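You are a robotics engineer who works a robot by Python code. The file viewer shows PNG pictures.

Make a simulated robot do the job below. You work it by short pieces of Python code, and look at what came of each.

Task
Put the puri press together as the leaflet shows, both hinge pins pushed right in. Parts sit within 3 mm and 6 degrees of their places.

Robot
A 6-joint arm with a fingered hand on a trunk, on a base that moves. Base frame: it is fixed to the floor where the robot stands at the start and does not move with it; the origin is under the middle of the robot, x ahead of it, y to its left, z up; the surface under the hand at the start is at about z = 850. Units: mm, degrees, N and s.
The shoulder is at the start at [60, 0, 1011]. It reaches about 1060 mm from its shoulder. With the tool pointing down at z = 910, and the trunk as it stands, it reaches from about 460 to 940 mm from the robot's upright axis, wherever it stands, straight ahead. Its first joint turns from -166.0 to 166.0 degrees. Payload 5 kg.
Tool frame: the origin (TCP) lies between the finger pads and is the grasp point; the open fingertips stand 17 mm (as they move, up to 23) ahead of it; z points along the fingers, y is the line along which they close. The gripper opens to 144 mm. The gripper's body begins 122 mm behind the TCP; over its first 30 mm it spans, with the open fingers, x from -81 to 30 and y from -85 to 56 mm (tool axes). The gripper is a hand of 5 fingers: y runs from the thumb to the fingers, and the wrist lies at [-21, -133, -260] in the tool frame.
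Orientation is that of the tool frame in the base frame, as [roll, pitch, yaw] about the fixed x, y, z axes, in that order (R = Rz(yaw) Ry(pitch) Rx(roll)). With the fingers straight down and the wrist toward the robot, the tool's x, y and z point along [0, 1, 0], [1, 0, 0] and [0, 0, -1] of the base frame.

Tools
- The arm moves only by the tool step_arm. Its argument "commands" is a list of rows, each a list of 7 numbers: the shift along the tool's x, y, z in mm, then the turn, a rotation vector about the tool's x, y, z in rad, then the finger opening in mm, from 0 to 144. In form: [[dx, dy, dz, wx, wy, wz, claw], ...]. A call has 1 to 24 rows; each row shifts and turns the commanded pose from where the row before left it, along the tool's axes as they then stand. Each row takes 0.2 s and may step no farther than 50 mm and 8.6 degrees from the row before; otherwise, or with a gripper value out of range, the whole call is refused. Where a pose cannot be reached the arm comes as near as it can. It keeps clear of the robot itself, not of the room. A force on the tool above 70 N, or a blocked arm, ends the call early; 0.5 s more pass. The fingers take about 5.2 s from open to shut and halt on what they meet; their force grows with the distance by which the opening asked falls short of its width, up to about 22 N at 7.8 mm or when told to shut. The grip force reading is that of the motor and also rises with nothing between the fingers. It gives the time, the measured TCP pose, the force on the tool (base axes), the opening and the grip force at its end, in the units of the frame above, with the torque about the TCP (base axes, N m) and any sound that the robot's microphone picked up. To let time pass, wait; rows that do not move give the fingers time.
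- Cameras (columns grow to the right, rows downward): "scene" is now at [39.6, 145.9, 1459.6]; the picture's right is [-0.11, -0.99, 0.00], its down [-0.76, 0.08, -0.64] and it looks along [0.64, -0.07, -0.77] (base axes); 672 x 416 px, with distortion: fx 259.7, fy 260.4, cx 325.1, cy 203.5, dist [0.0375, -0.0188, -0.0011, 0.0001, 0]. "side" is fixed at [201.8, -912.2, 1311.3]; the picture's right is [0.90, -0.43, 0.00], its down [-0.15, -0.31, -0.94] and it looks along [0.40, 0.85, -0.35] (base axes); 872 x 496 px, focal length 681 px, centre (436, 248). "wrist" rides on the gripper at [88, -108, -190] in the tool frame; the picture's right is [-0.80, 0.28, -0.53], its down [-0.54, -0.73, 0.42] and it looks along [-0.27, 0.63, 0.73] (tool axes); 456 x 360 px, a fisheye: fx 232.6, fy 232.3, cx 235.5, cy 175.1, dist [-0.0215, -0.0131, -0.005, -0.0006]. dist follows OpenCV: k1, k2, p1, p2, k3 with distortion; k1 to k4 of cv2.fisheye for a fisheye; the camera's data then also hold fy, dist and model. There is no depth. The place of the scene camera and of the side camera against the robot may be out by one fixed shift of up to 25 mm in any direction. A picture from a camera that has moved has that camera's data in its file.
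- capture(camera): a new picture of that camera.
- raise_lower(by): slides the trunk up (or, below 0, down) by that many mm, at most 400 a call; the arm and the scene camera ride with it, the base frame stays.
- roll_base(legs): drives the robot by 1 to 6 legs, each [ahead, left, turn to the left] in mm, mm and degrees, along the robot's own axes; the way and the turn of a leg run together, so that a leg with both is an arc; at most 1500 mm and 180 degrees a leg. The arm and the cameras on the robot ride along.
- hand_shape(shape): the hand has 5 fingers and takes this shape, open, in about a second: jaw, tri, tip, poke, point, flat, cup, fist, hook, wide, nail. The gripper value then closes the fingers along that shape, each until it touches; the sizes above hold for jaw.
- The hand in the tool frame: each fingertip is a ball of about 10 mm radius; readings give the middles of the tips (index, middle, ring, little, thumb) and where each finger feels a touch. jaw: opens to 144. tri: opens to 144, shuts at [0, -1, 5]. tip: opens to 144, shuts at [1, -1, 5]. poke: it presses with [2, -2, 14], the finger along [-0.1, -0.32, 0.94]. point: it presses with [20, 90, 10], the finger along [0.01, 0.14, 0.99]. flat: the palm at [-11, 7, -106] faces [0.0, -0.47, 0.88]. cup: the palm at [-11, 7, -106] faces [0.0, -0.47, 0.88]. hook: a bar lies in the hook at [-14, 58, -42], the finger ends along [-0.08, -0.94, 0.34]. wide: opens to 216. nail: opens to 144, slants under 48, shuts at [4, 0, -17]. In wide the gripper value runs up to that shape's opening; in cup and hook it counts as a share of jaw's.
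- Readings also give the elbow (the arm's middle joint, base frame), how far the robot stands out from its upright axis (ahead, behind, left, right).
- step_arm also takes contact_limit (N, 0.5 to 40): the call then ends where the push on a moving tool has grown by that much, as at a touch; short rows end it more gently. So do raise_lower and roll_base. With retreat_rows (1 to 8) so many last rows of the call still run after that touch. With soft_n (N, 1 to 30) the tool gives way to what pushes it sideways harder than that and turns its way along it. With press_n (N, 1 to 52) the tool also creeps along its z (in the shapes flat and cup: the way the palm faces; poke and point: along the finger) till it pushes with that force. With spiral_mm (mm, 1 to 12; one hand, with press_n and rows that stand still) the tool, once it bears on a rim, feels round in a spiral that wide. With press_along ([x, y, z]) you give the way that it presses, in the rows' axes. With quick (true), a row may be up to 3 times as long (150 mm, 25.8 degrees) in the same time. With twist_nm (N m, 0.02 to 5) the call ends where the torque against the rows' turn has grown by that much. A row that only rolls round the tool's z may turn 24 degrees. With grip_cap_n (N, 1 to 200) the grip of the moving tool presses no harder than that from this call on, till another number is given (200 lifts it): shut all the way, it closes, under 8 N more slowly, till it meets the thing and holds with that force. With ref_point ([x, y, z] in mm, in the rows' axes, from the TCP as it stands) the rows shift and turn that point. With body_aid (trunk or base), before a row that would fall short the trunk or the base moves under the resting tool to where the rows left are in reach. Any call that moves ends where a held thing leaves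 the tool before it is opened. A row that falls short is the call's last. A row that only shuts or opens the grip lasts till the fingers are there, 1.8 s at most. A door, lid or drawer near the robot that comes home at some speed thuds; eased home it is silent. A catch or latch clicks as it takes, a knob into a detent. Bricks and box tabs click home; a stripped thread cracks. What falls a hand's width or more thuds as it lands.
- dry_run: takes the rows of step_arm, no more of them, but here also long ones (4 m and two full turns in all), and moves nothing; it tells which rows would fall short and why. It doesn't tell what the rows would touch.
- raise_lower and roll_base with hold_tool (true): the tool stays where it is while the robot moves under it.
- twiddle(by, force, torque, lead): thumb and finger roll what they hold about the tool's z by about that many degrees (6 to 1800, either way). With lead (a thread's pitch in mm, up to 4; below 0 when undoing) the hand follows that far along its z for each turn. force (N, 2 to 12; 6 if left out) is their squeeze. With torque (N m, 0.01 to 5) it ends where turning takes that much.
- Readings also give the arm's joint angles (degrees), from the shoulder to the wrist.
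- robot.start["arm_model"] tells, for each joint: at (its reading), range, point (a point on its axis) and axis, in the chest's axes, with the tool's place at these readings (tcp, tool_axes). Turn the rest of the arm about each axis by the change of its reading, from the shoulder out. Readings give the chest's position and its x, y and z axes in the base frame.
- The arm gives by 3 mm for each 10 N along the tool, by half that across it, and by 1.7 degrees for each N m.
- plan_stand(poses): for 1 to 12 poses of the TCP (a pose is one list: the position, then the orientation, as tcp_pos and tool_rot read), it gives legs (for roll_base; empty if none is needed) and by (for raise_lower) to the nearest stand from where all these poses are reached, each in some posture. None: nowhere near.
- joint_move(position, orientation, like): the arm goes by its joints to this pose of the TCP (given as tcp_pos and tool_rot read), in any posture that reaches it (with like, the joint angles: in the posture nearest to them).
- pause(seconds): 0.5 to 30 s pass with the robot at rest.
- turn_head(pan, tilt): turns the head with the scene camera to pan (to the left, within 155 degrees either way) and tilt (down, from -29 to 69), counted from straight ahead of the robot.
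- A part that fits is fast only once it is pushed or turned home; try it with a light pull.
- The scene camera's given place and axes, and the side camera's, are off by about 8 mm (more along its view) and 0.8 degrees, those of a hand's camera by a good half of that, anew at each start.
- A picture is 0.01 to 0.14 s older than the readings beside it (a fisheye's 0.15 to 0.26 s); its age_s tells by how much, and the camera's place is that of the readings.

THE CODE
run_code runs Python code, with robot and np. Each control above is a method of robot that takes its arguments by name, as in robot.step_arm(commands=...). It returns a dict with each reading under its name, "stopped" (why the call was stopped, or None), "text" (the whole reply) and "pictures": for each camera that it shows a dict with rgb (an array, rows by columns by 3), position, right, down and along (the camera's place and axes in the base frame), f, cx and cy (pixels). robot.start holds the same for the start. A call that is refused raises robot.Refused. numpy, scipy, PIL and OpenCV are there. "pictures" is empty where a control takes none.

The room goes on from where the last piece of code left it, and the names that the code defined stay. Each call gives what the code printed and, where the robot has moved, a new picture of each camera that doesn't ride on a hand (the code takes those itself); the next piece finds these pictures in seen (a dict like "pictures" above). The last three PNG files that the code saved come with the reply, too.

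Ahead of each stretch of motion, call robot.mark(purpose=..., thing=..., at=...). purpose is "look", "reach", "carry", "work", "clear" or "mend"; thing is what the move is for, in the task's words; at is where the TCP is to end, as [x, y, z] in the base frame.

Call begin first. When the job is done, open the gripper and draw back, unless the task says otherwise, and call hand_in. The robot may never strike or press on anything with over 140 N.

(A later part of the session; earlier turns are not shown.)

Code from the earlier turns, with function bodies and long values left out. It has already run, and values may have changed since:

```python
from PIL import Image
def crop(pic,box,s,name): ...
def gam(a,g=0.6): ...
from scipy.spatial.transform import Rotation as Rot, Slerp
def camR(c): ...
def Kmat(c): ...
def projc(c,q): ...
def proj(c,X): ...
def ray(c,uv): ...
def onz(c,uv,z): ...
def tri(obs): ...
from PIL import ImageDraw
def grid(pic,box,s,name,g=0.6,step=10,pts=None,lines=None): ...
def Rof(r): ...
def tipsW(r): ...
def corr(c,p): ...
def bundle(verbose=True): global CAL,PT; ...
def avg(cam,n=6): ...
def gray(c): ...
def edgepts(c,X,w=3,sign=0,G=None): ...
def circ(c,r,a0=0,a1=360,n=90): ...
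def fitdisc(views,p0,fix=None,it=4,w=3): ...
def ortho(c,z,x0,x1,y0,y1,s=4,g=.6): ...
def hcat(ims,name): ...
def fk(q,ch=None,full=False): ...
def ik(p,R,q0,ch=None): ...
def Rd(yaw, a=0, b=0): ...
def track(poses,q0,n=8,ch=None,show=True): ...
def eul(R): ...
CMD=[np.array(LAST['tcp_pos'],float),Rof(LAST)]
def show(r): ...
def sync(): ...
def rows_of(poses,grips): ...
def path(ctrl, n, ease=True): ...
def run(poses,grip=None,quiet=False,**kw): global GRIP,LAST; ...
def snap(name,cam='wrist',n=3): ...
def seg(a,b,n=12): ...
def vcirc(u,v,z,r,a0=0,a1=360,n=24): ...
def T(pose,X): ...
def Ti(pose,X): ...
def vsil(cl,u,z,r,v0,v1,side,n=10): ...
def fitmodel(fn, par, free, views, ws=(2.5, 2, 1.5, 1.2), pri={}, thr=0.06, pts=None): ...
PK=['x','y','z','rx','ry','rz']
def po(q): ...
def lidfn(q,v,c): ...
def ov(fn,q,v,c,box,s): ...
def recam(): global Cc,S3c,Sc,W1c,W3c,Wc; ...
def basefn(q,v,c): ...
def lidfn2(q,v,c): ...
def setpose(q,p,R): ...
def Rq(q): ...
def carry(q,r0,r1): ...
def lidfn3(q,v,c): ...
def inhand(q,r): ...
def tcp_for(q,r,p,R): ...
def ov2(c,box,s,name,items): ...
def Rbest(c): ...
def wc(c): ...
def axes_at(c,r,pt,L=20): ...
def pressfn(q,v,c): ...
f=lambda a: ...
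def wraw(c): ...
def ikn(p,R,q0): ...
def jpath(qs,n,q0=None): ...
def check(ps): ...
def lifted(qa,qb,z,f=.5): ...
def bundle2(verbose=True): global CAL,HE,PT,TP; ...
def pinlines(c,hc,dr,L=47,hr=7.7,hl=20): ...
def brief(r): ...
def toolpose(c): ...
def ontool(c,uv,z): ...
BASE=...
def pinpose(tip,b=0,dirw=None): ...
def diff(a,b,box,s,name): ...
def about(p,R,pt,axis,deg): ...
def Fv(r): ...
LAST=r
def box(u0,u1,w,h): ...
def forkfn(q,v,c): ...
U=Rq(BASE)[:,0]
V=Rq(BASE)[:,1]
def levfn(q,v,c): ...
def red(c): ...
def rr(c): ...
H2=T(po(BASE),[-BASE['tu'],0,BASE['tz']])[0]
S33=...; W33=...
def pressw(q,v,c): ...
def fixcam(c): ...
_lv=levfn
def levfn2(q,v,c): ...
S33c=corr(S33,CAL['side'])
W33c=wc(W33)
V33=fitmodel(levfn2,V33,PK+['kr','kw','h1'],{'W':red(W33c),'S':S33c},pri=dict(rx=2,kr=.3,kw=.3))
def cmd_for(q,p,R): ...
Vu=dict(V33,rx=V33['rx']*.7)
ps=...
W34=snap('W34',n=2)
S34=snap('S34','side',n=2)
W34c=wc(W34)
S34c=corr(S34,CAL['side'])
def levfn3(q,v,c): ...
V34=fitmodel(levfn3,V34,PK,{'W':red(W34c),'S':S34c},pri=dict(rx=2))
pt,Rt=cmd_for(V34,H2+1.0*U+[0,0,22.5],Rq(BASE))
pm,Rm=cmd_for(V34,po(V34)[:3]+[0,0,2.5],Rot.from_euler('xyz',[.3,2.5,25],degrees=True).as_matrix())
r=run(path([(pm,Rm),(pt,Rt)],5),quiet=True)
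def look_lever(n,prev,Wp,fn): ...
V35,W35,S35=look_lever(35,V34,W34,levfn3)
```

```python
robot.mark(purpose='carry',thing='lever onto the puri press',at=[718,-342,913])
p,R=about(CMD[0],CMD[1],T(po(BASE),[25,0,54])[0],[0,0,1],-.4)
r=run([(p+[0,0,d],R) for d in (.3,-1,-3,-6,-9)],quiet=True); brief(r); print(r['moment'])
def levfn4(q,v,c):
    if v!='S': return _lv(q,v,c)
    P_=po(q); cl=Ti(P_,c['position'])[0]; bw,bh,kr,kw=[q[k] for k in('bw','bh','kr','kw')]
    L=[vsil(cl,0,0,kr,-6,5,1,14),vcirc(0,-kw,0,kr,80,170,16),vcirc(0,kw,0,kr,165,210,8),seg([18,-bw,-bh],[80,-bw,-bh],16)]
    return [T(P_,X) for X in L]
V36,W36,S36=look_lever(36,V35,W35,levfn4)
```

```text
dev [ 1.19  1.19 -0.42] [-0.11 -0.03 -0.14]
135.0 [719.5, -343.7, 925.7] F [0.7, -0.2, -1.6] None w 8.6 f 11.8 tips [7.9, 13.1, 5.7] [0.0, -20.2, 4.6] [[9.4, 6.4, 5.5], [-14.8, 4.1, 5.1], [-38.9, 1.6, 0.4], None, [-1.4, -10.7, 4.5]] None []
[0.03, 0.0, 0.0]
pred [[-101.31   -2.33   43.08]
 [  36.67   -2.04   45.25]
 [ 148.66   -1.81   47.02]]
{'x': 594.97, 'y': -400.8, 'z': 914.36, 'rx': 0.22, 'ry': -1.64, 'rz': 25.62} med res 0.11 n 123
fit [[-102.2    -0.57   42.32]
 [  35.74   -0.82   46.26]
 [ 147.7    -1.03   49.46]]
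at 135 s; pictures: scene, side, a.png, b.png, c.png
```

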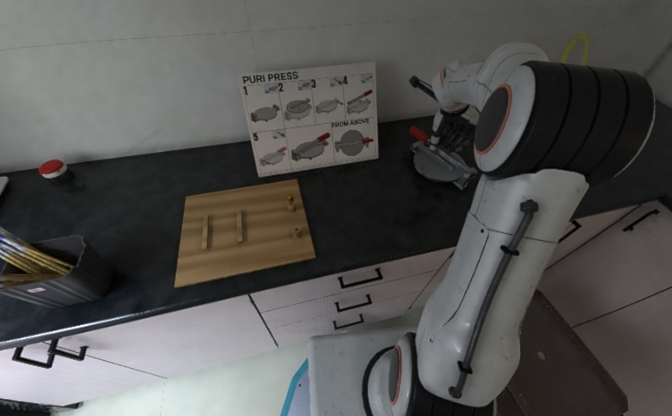

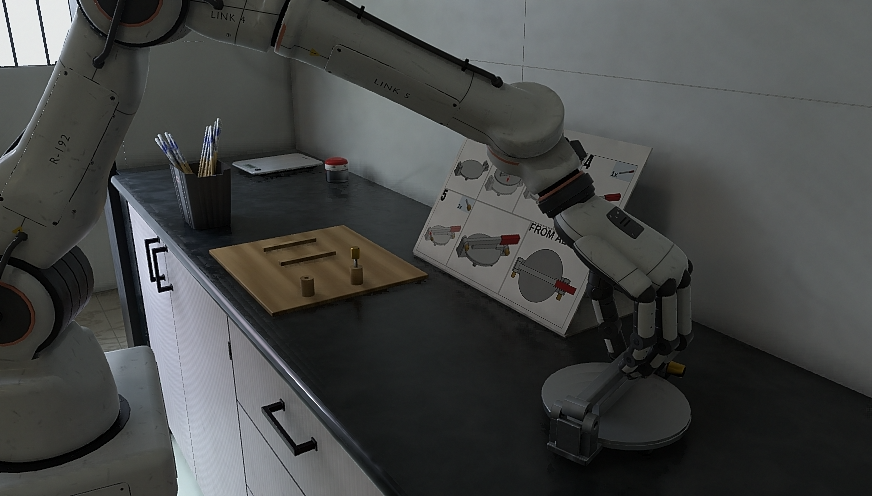

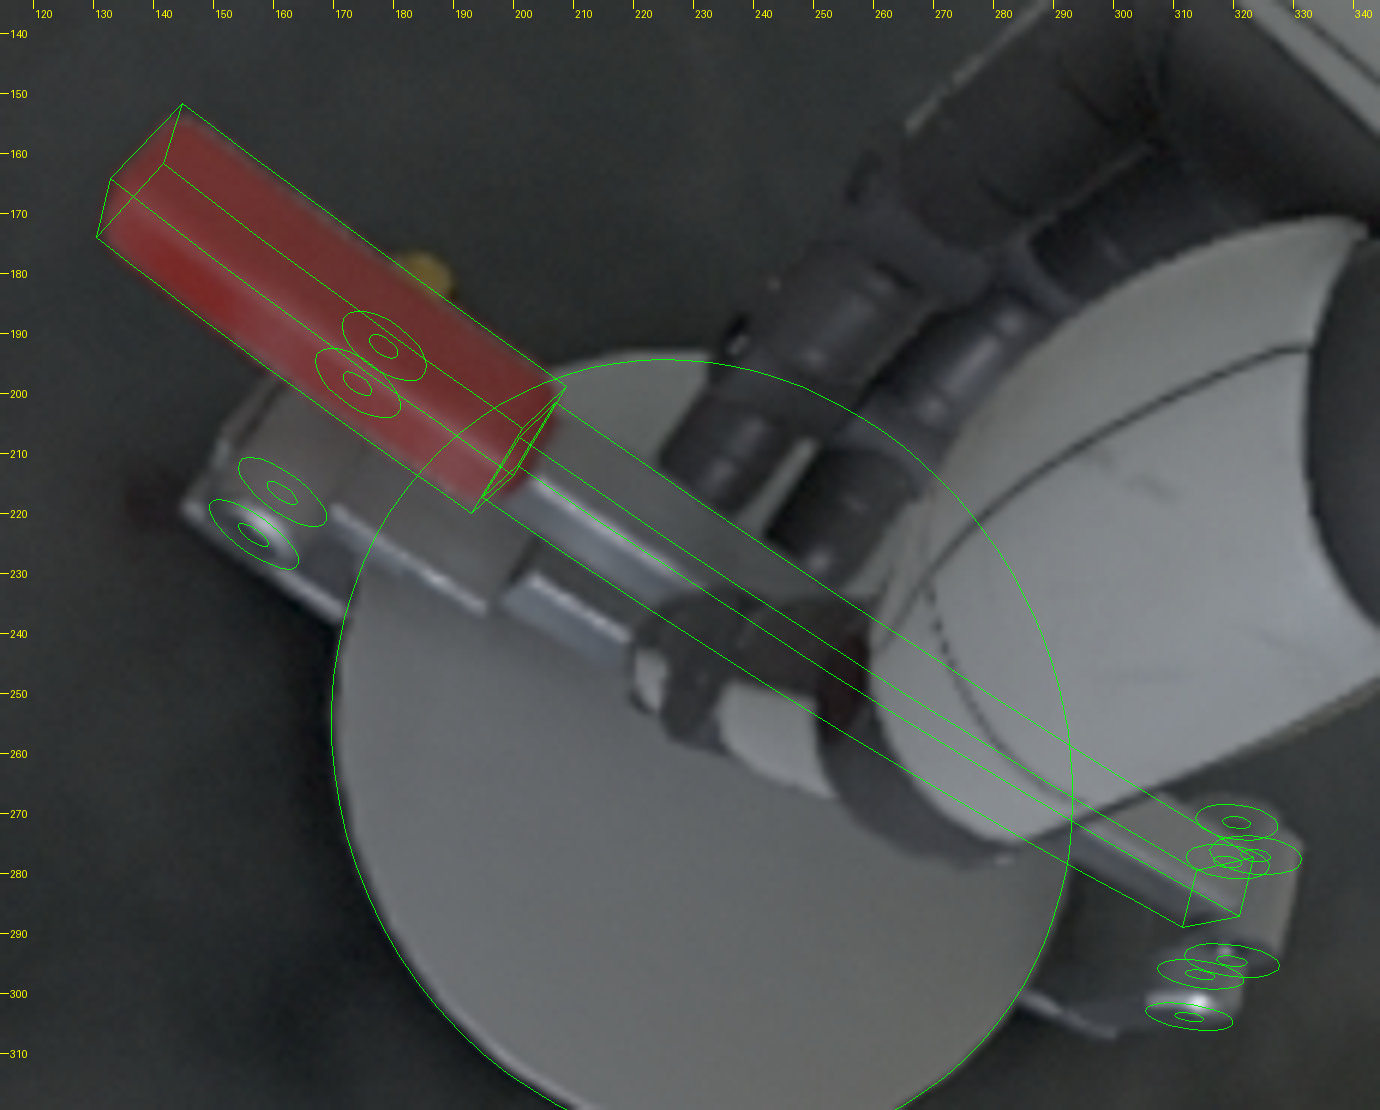

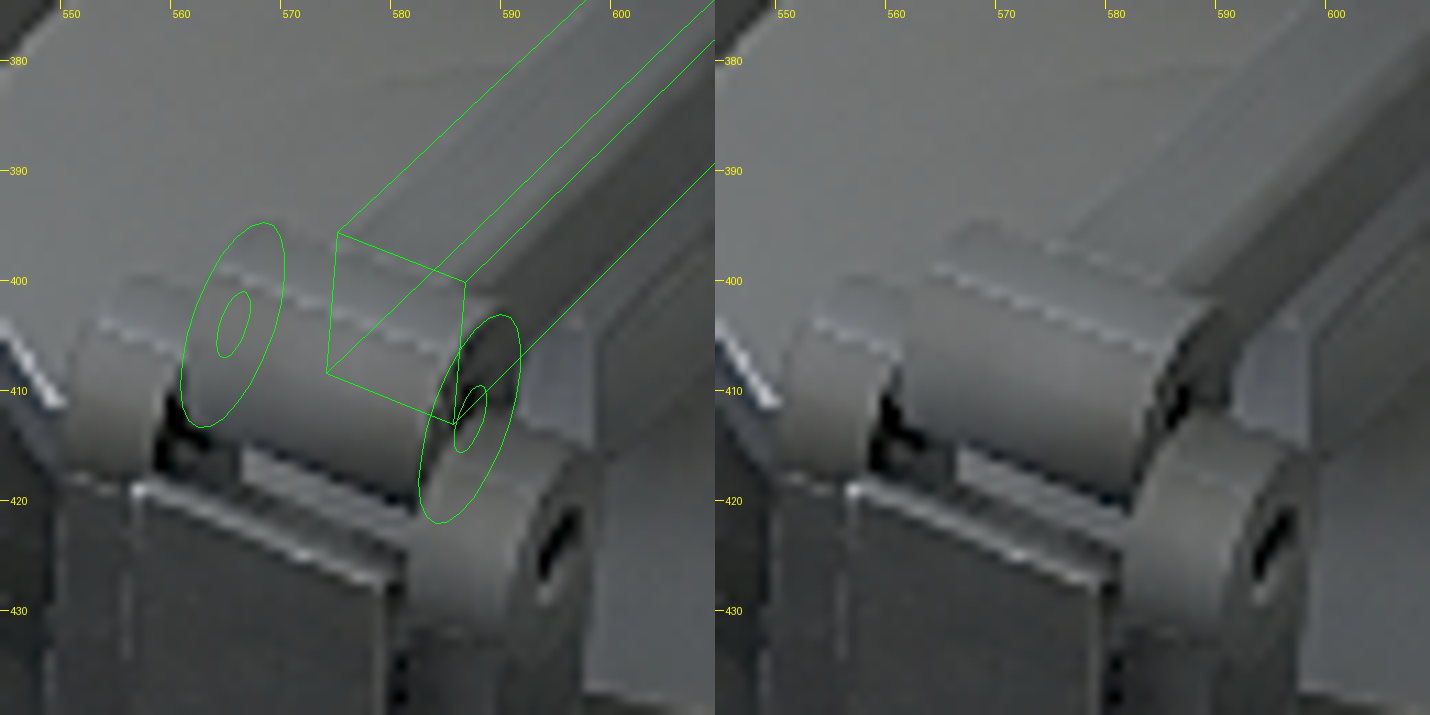

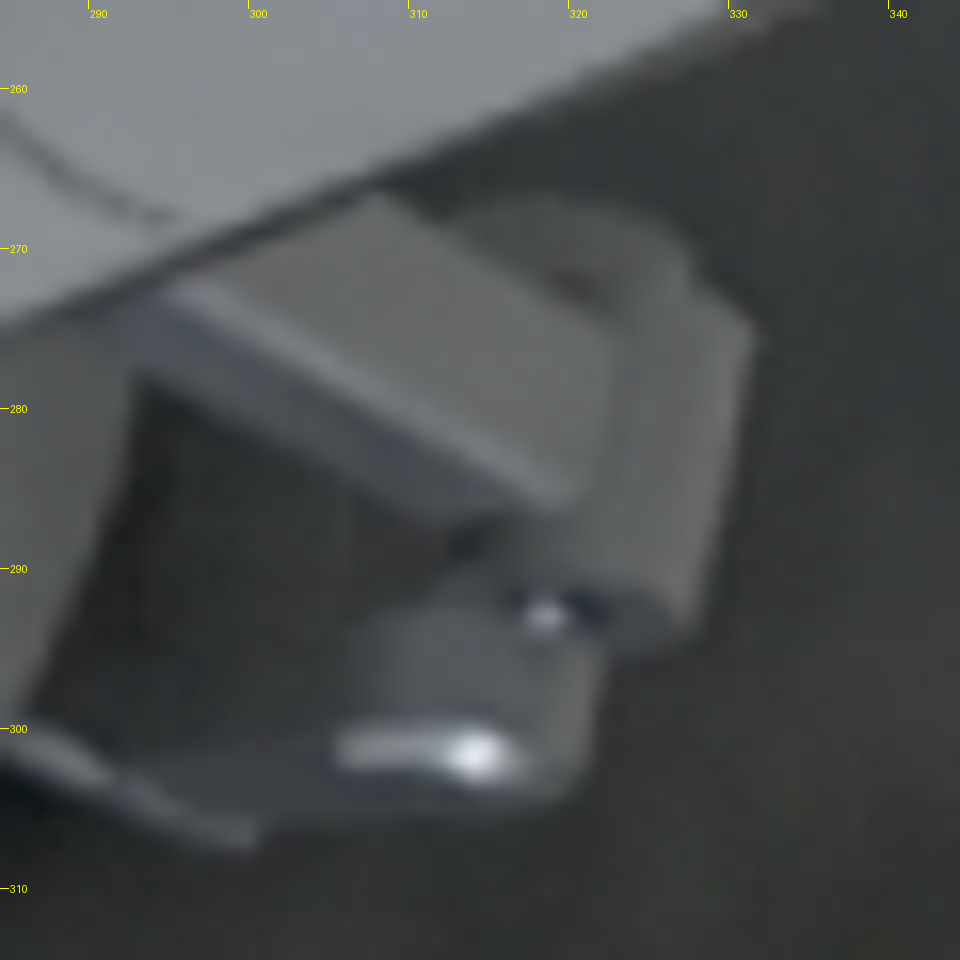

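```python
V37,W37,S37=look_lever(37,V36,W36,levfn4)
print(Fv(LAST), LAST['tcp_pos'])
grid(S37,(480,280,780,470),4,'c.png')
```

```text
pred [[-102.2    -0.57   42.32]
 [  35.74   -0.82   46.26]
 [ 147.7    -1.03   49.46]]
{'x': 594.95, 'y': -400.78, 'z': 914.33, 'rx': 0.15, 'ry': -1.61, 'rz': 25.6} med res 0.11 n 122
fit [[-102.21   -0.55   42.3 ]
 [  35.74   -0.84   46.18]
 [ 147.69   -1.08   49.33]]
[ 0.5 -0.5 -1.6] [719.5, -343.7, 925.7]
at 135 s; pictures: a.png, b.png, c.png
```

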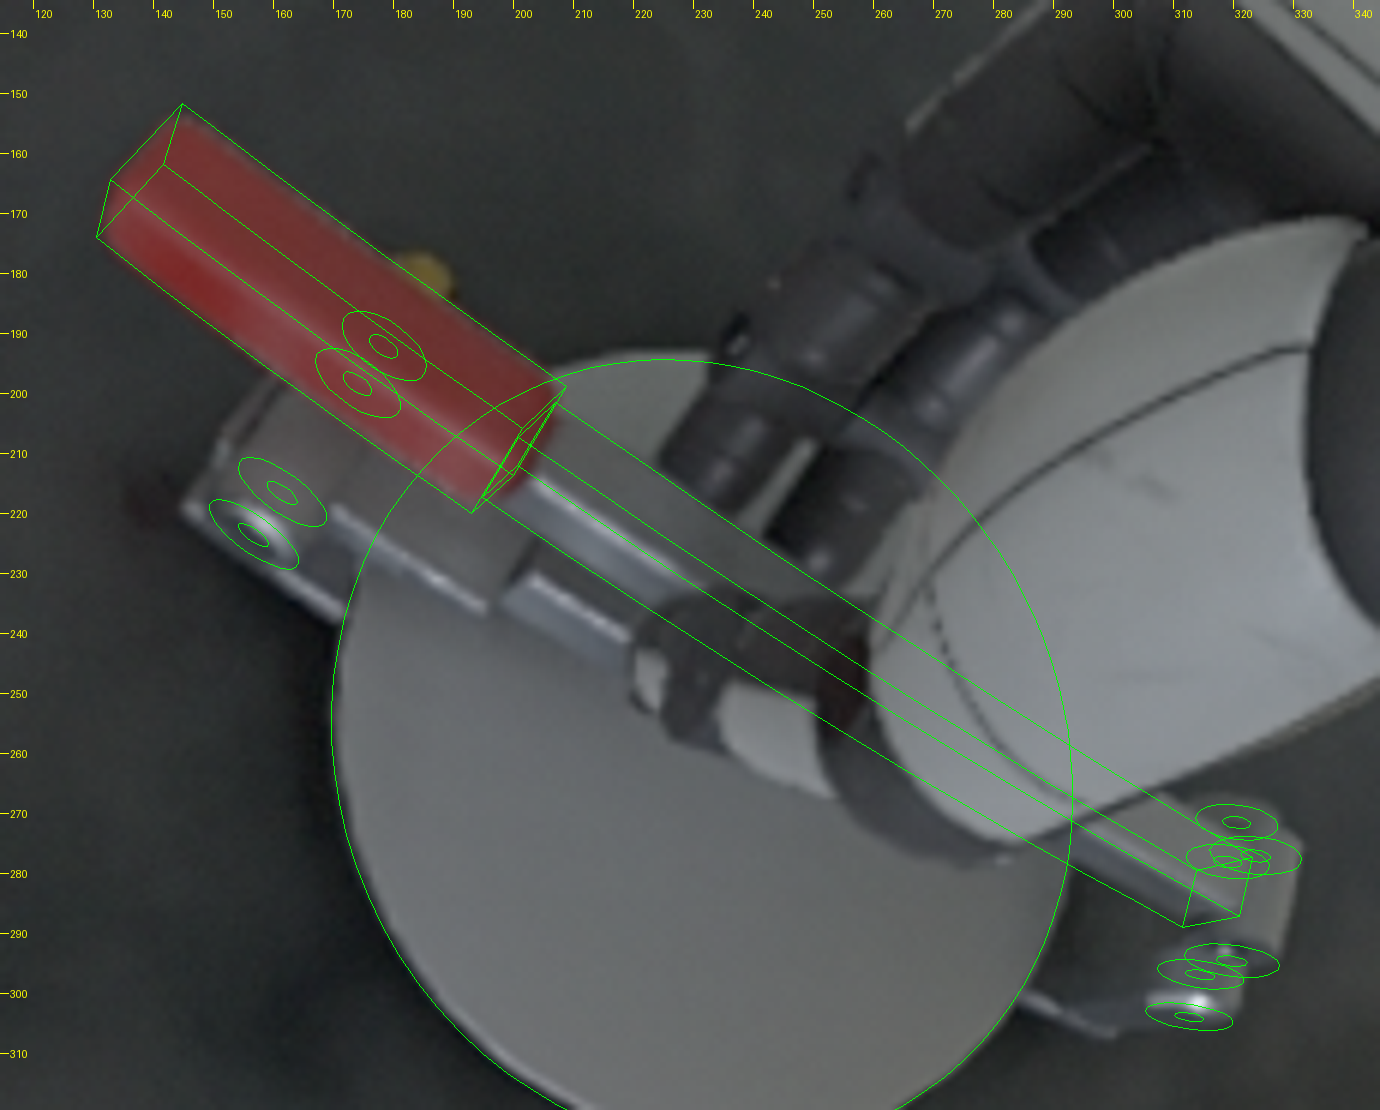

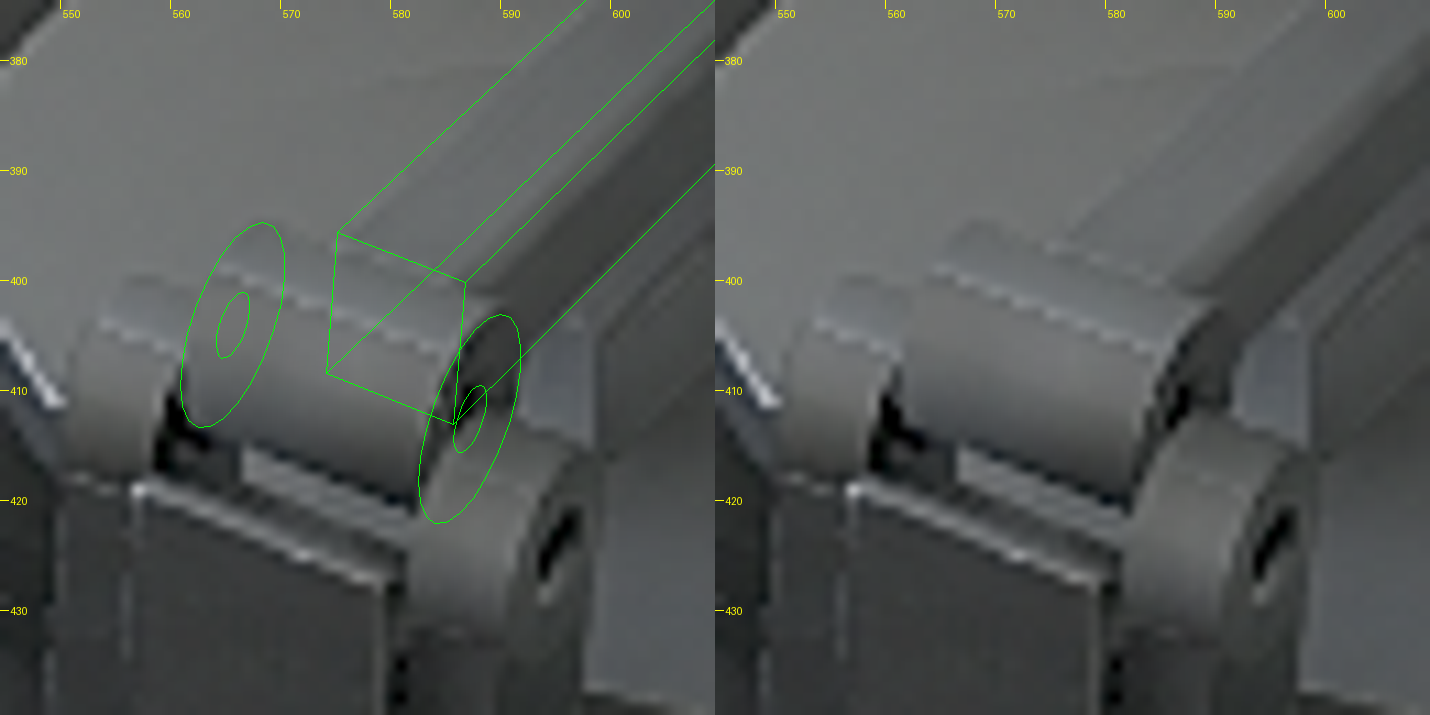

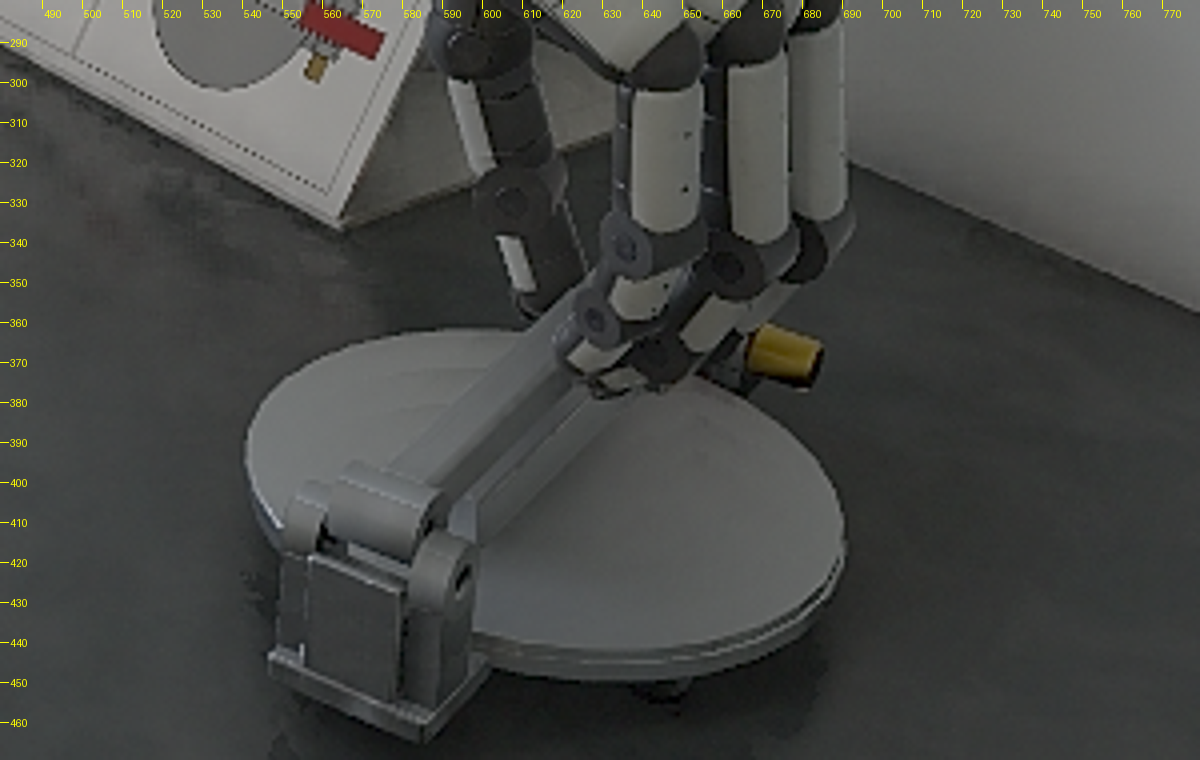

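```python
Rt=Rot.from_euler('xyz',[0.15,-0.5,25.7],degrees=True).as_matrix()
pt=T(po(BASE),[[-102.5,-0.2,32.0]])[0]
p,R=cmd_for(V37,pt,Rt); print(p-CMD[0],eul(R),eul(CMD[1]))
robot.mark(purpose='carry',thing='lever',at=[float(x) for x in p])
r=run(path([(p,R)],8),quiet=True,contact_limit=4); brief(r); print(Fv(r))
V38,W38,S38=look_lever(38,V37,W37,levfn4)
```

```text
[ -0.33   0.48 -12.93] [np.float64(179.61850007620038), np.float64(-4.123889867041489), np.float64(31.21833821380481)] [np.float64(179.50720846864684), np.float64(-5.230918622196834), np.float64(31.131756475965258)]
dev [0.32 1.51 0.71] [-0.03  0.01 -0.12]
137.1 [718.3, -342.9, 913.9] F [-0.6, 0.0, -1.8] None w 8.6 f 11.5 tips [7.9, 13.1, 5.7] [0.0, -20.2, 4.6] [[9.2, 5.9, 6.3], [-14.2, 4.3, 4.9], [-39.1, 1.4, -0.7], None, [-0.9, -11.3, 5.5]] None []
[-0.5  0.3 -1.8]
pred [[-102.33    1.5    32.47]
 [  35.66    1.14   33.43]
 [ 147.66    0.84   34.21]]
{'x': 595.56, 'y': -399.64, 'z': 906.6, 'rx': 2.63, 'ry': 1.54, 'rz': 25.19} med res 0.20 n 121
fit [[-101.16    0.22   34.57]
 [  36.78   -1.08   30.86]
 [ 148.73   -2.14   27.84]]
at 137 s; pictures: scene, side, a.png, b.png, c.png
```

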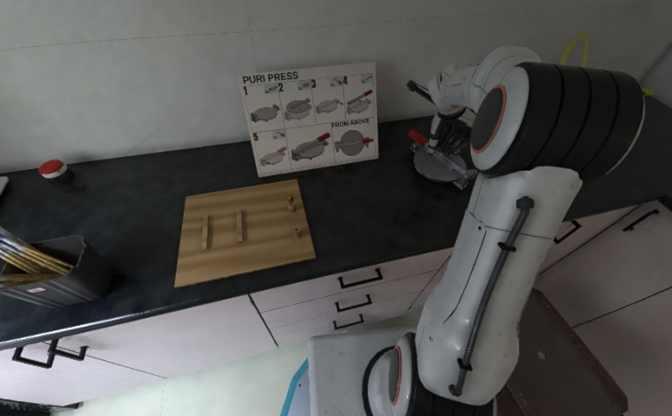

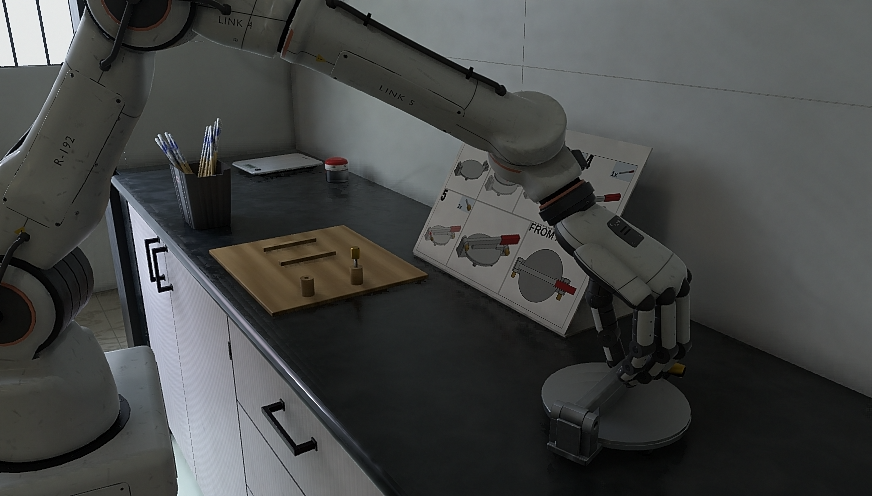

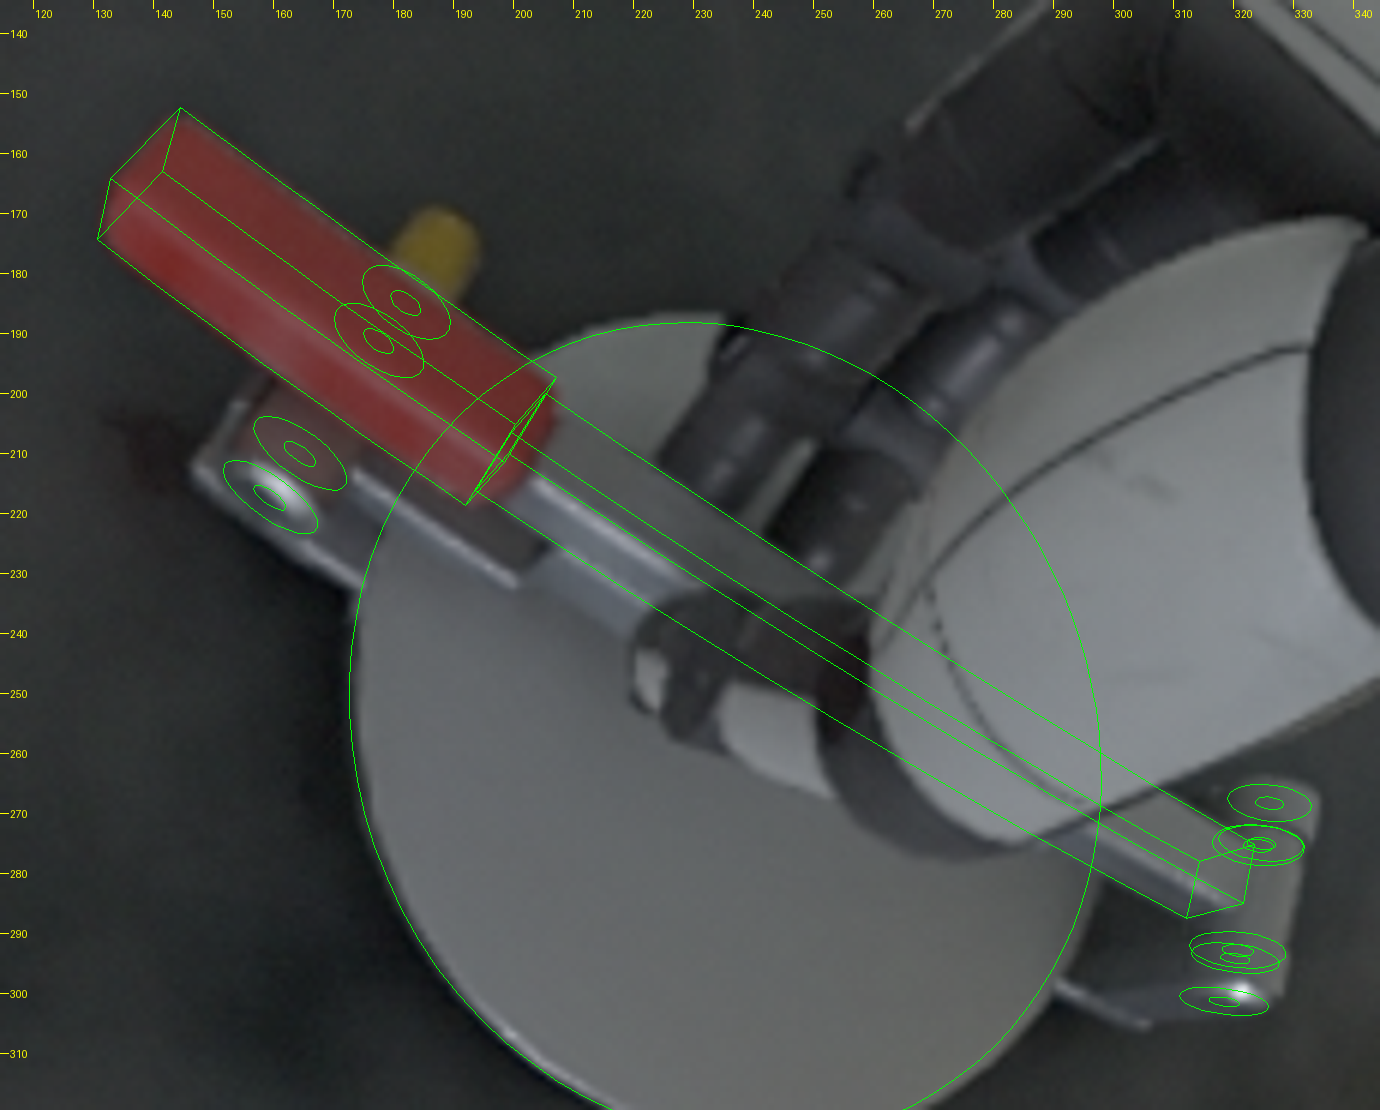

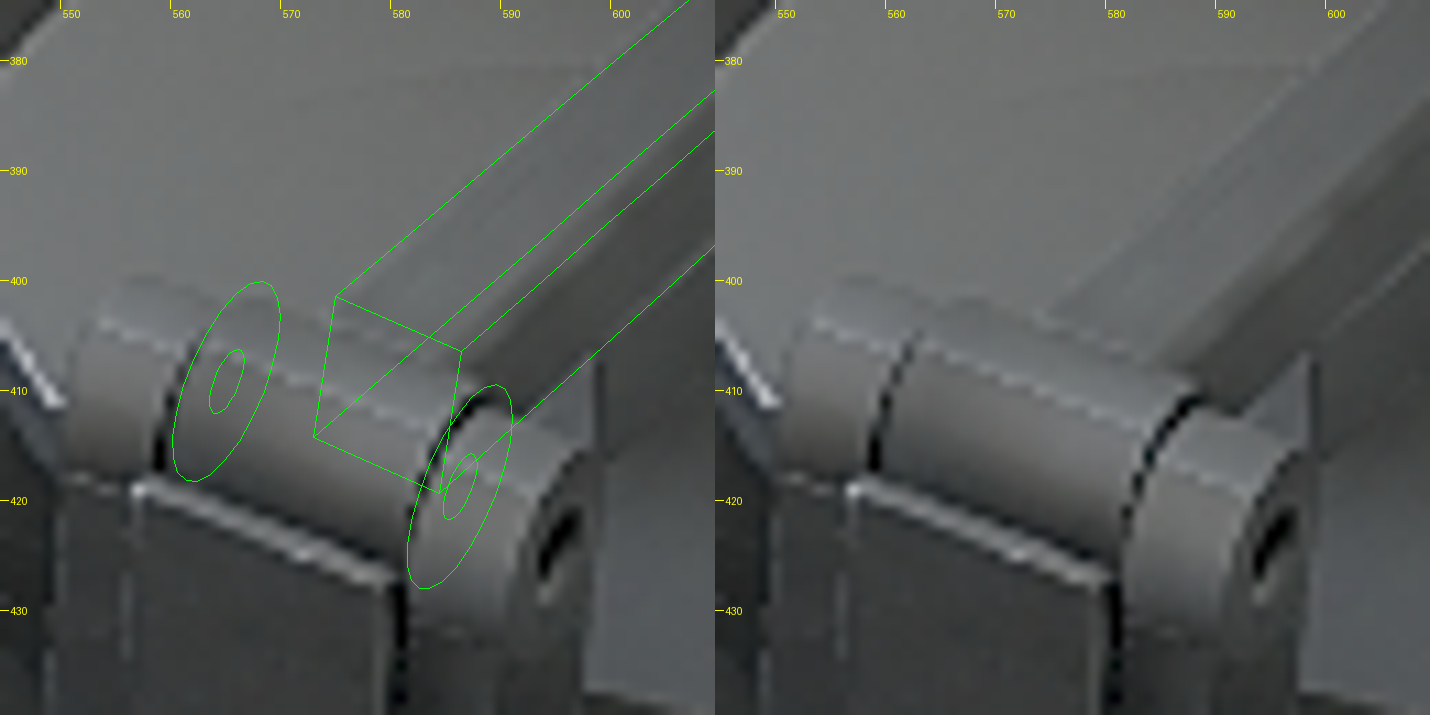

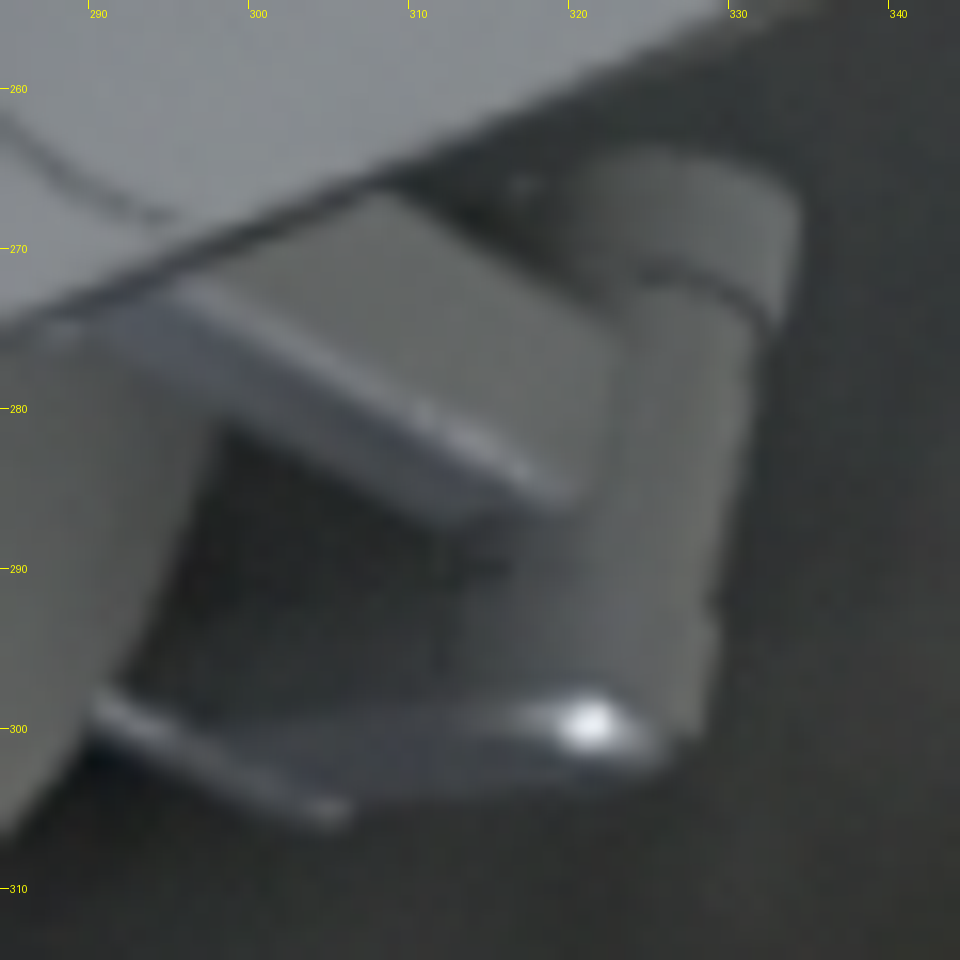

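```python
from scipy.ndimage import map_coordinates
def unroll(c,H=None):
    H=H2 if H is None else H
    n=np.cross(V,H-c['position']); n/=np.linalg.norm(n); n*=np.sign(n[2])
    vs=np.arange(-36,36.01,.2); ts=np.arange(16,-16.01,-.1)
    X=H+vs[None,:,None]*V+ts[:,None,None]*n
    uv=np.array(proj(c,X.reshape(-1,3))); g=c['rgb'].astype(float).mean(2)
    I=map_coordinates(g,[uv[:,1],uv[:,0]],order=3).reshape(len(ts),len(vs))
    return I,vs,ts,np.array([n@U,n[2]])
def showun(W,S,name='a.png'):
    ims=[]
    for c in ([wc(W)] if W is not None else [])+[corr(S,CAL['side'])]:
        I,vs,ts,n=unroll(c); print(n)
        a=np.clip((I-np.percentile(I,1))/(np.percentile(I,98)-np.percentile(I,1)),0,1)**.7*255
        im=Image.fromarray(a.astype(np.uint8)).resize((1083,642),Image.BICUBIC).convert('RGB'); d=ImageDraw.Draw(im)
        for t in range(-15,16): 
            y=(16-t)*20+1; d.line([0,y,14 if t%5 else 30,y],fill='yellow'); d.line([1083,y,1083-(14 if t%5 else 30),y],fill='yellow')
        ims.append(np.array(im))
    Image.fromarray(np.vstack(ims)).save(name)
showun(W38,S38)
```

```text
[-0.7   0.71]
[0.58 0.81]
at 137 s; pictures: a.png
```

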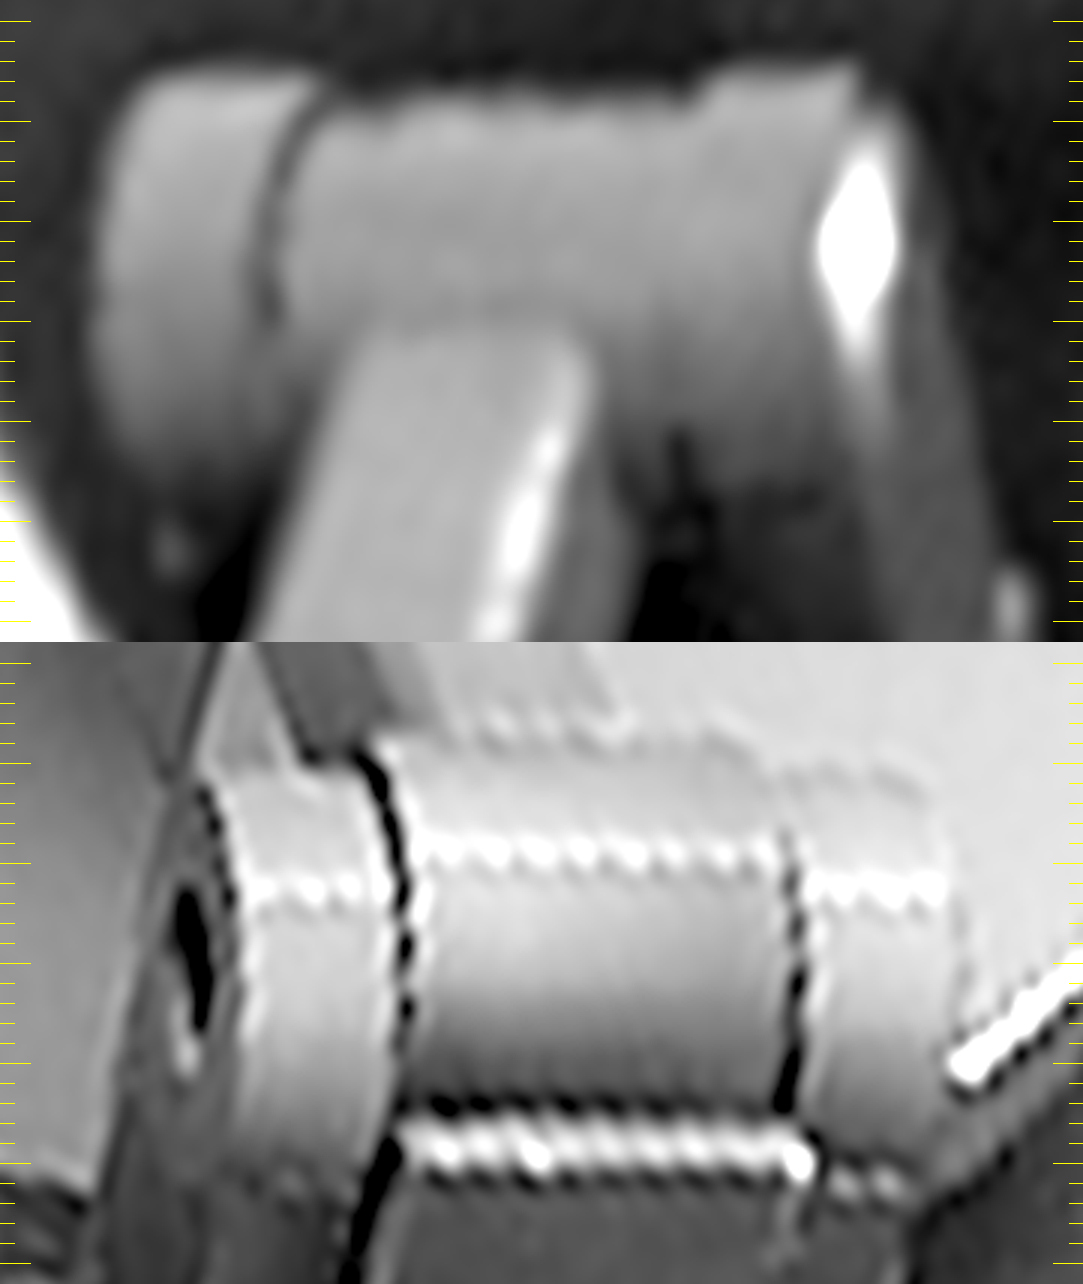

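```python
p=CMD[0]-2.4*U+[0,0,-1.0]
robot.mark(purpose='carry',thing='lever',at=[float(x) for x in p])
r=run(path([(p,CMD[1])],3),quiet=True,contact_limit=3); brief(r); print(Fv(r))
W39=snap('W39',n=2); S39=snap('S39','side',n=2); showun(W39,S39)
grid(wc(W39),(115,135,345,320),6,'b.png')
```

```text
dev [ 0.08  1.25 -0.39] [-0.03  0.01 -0.12]
138.1 [715.9, -344.2, 911.8] F [0.5, 0.0, -0.6] None w 8.6 f 12.2 tips [7.9, 13.1, 5.7] [0.0, -20.2, 4.6] [[9.2, 5.4, 5.6], [-15.0, 3.4, 4.1], [-38.6, 1.0, 0.4], None, [-0.6, -10.7, 5.5]] None []
[ 0.5 -0.2 -0.6]
[-0.71  0.71]
[0.58 0.81]
at 138 s; pictures: scene, side, a.png, b.png
```

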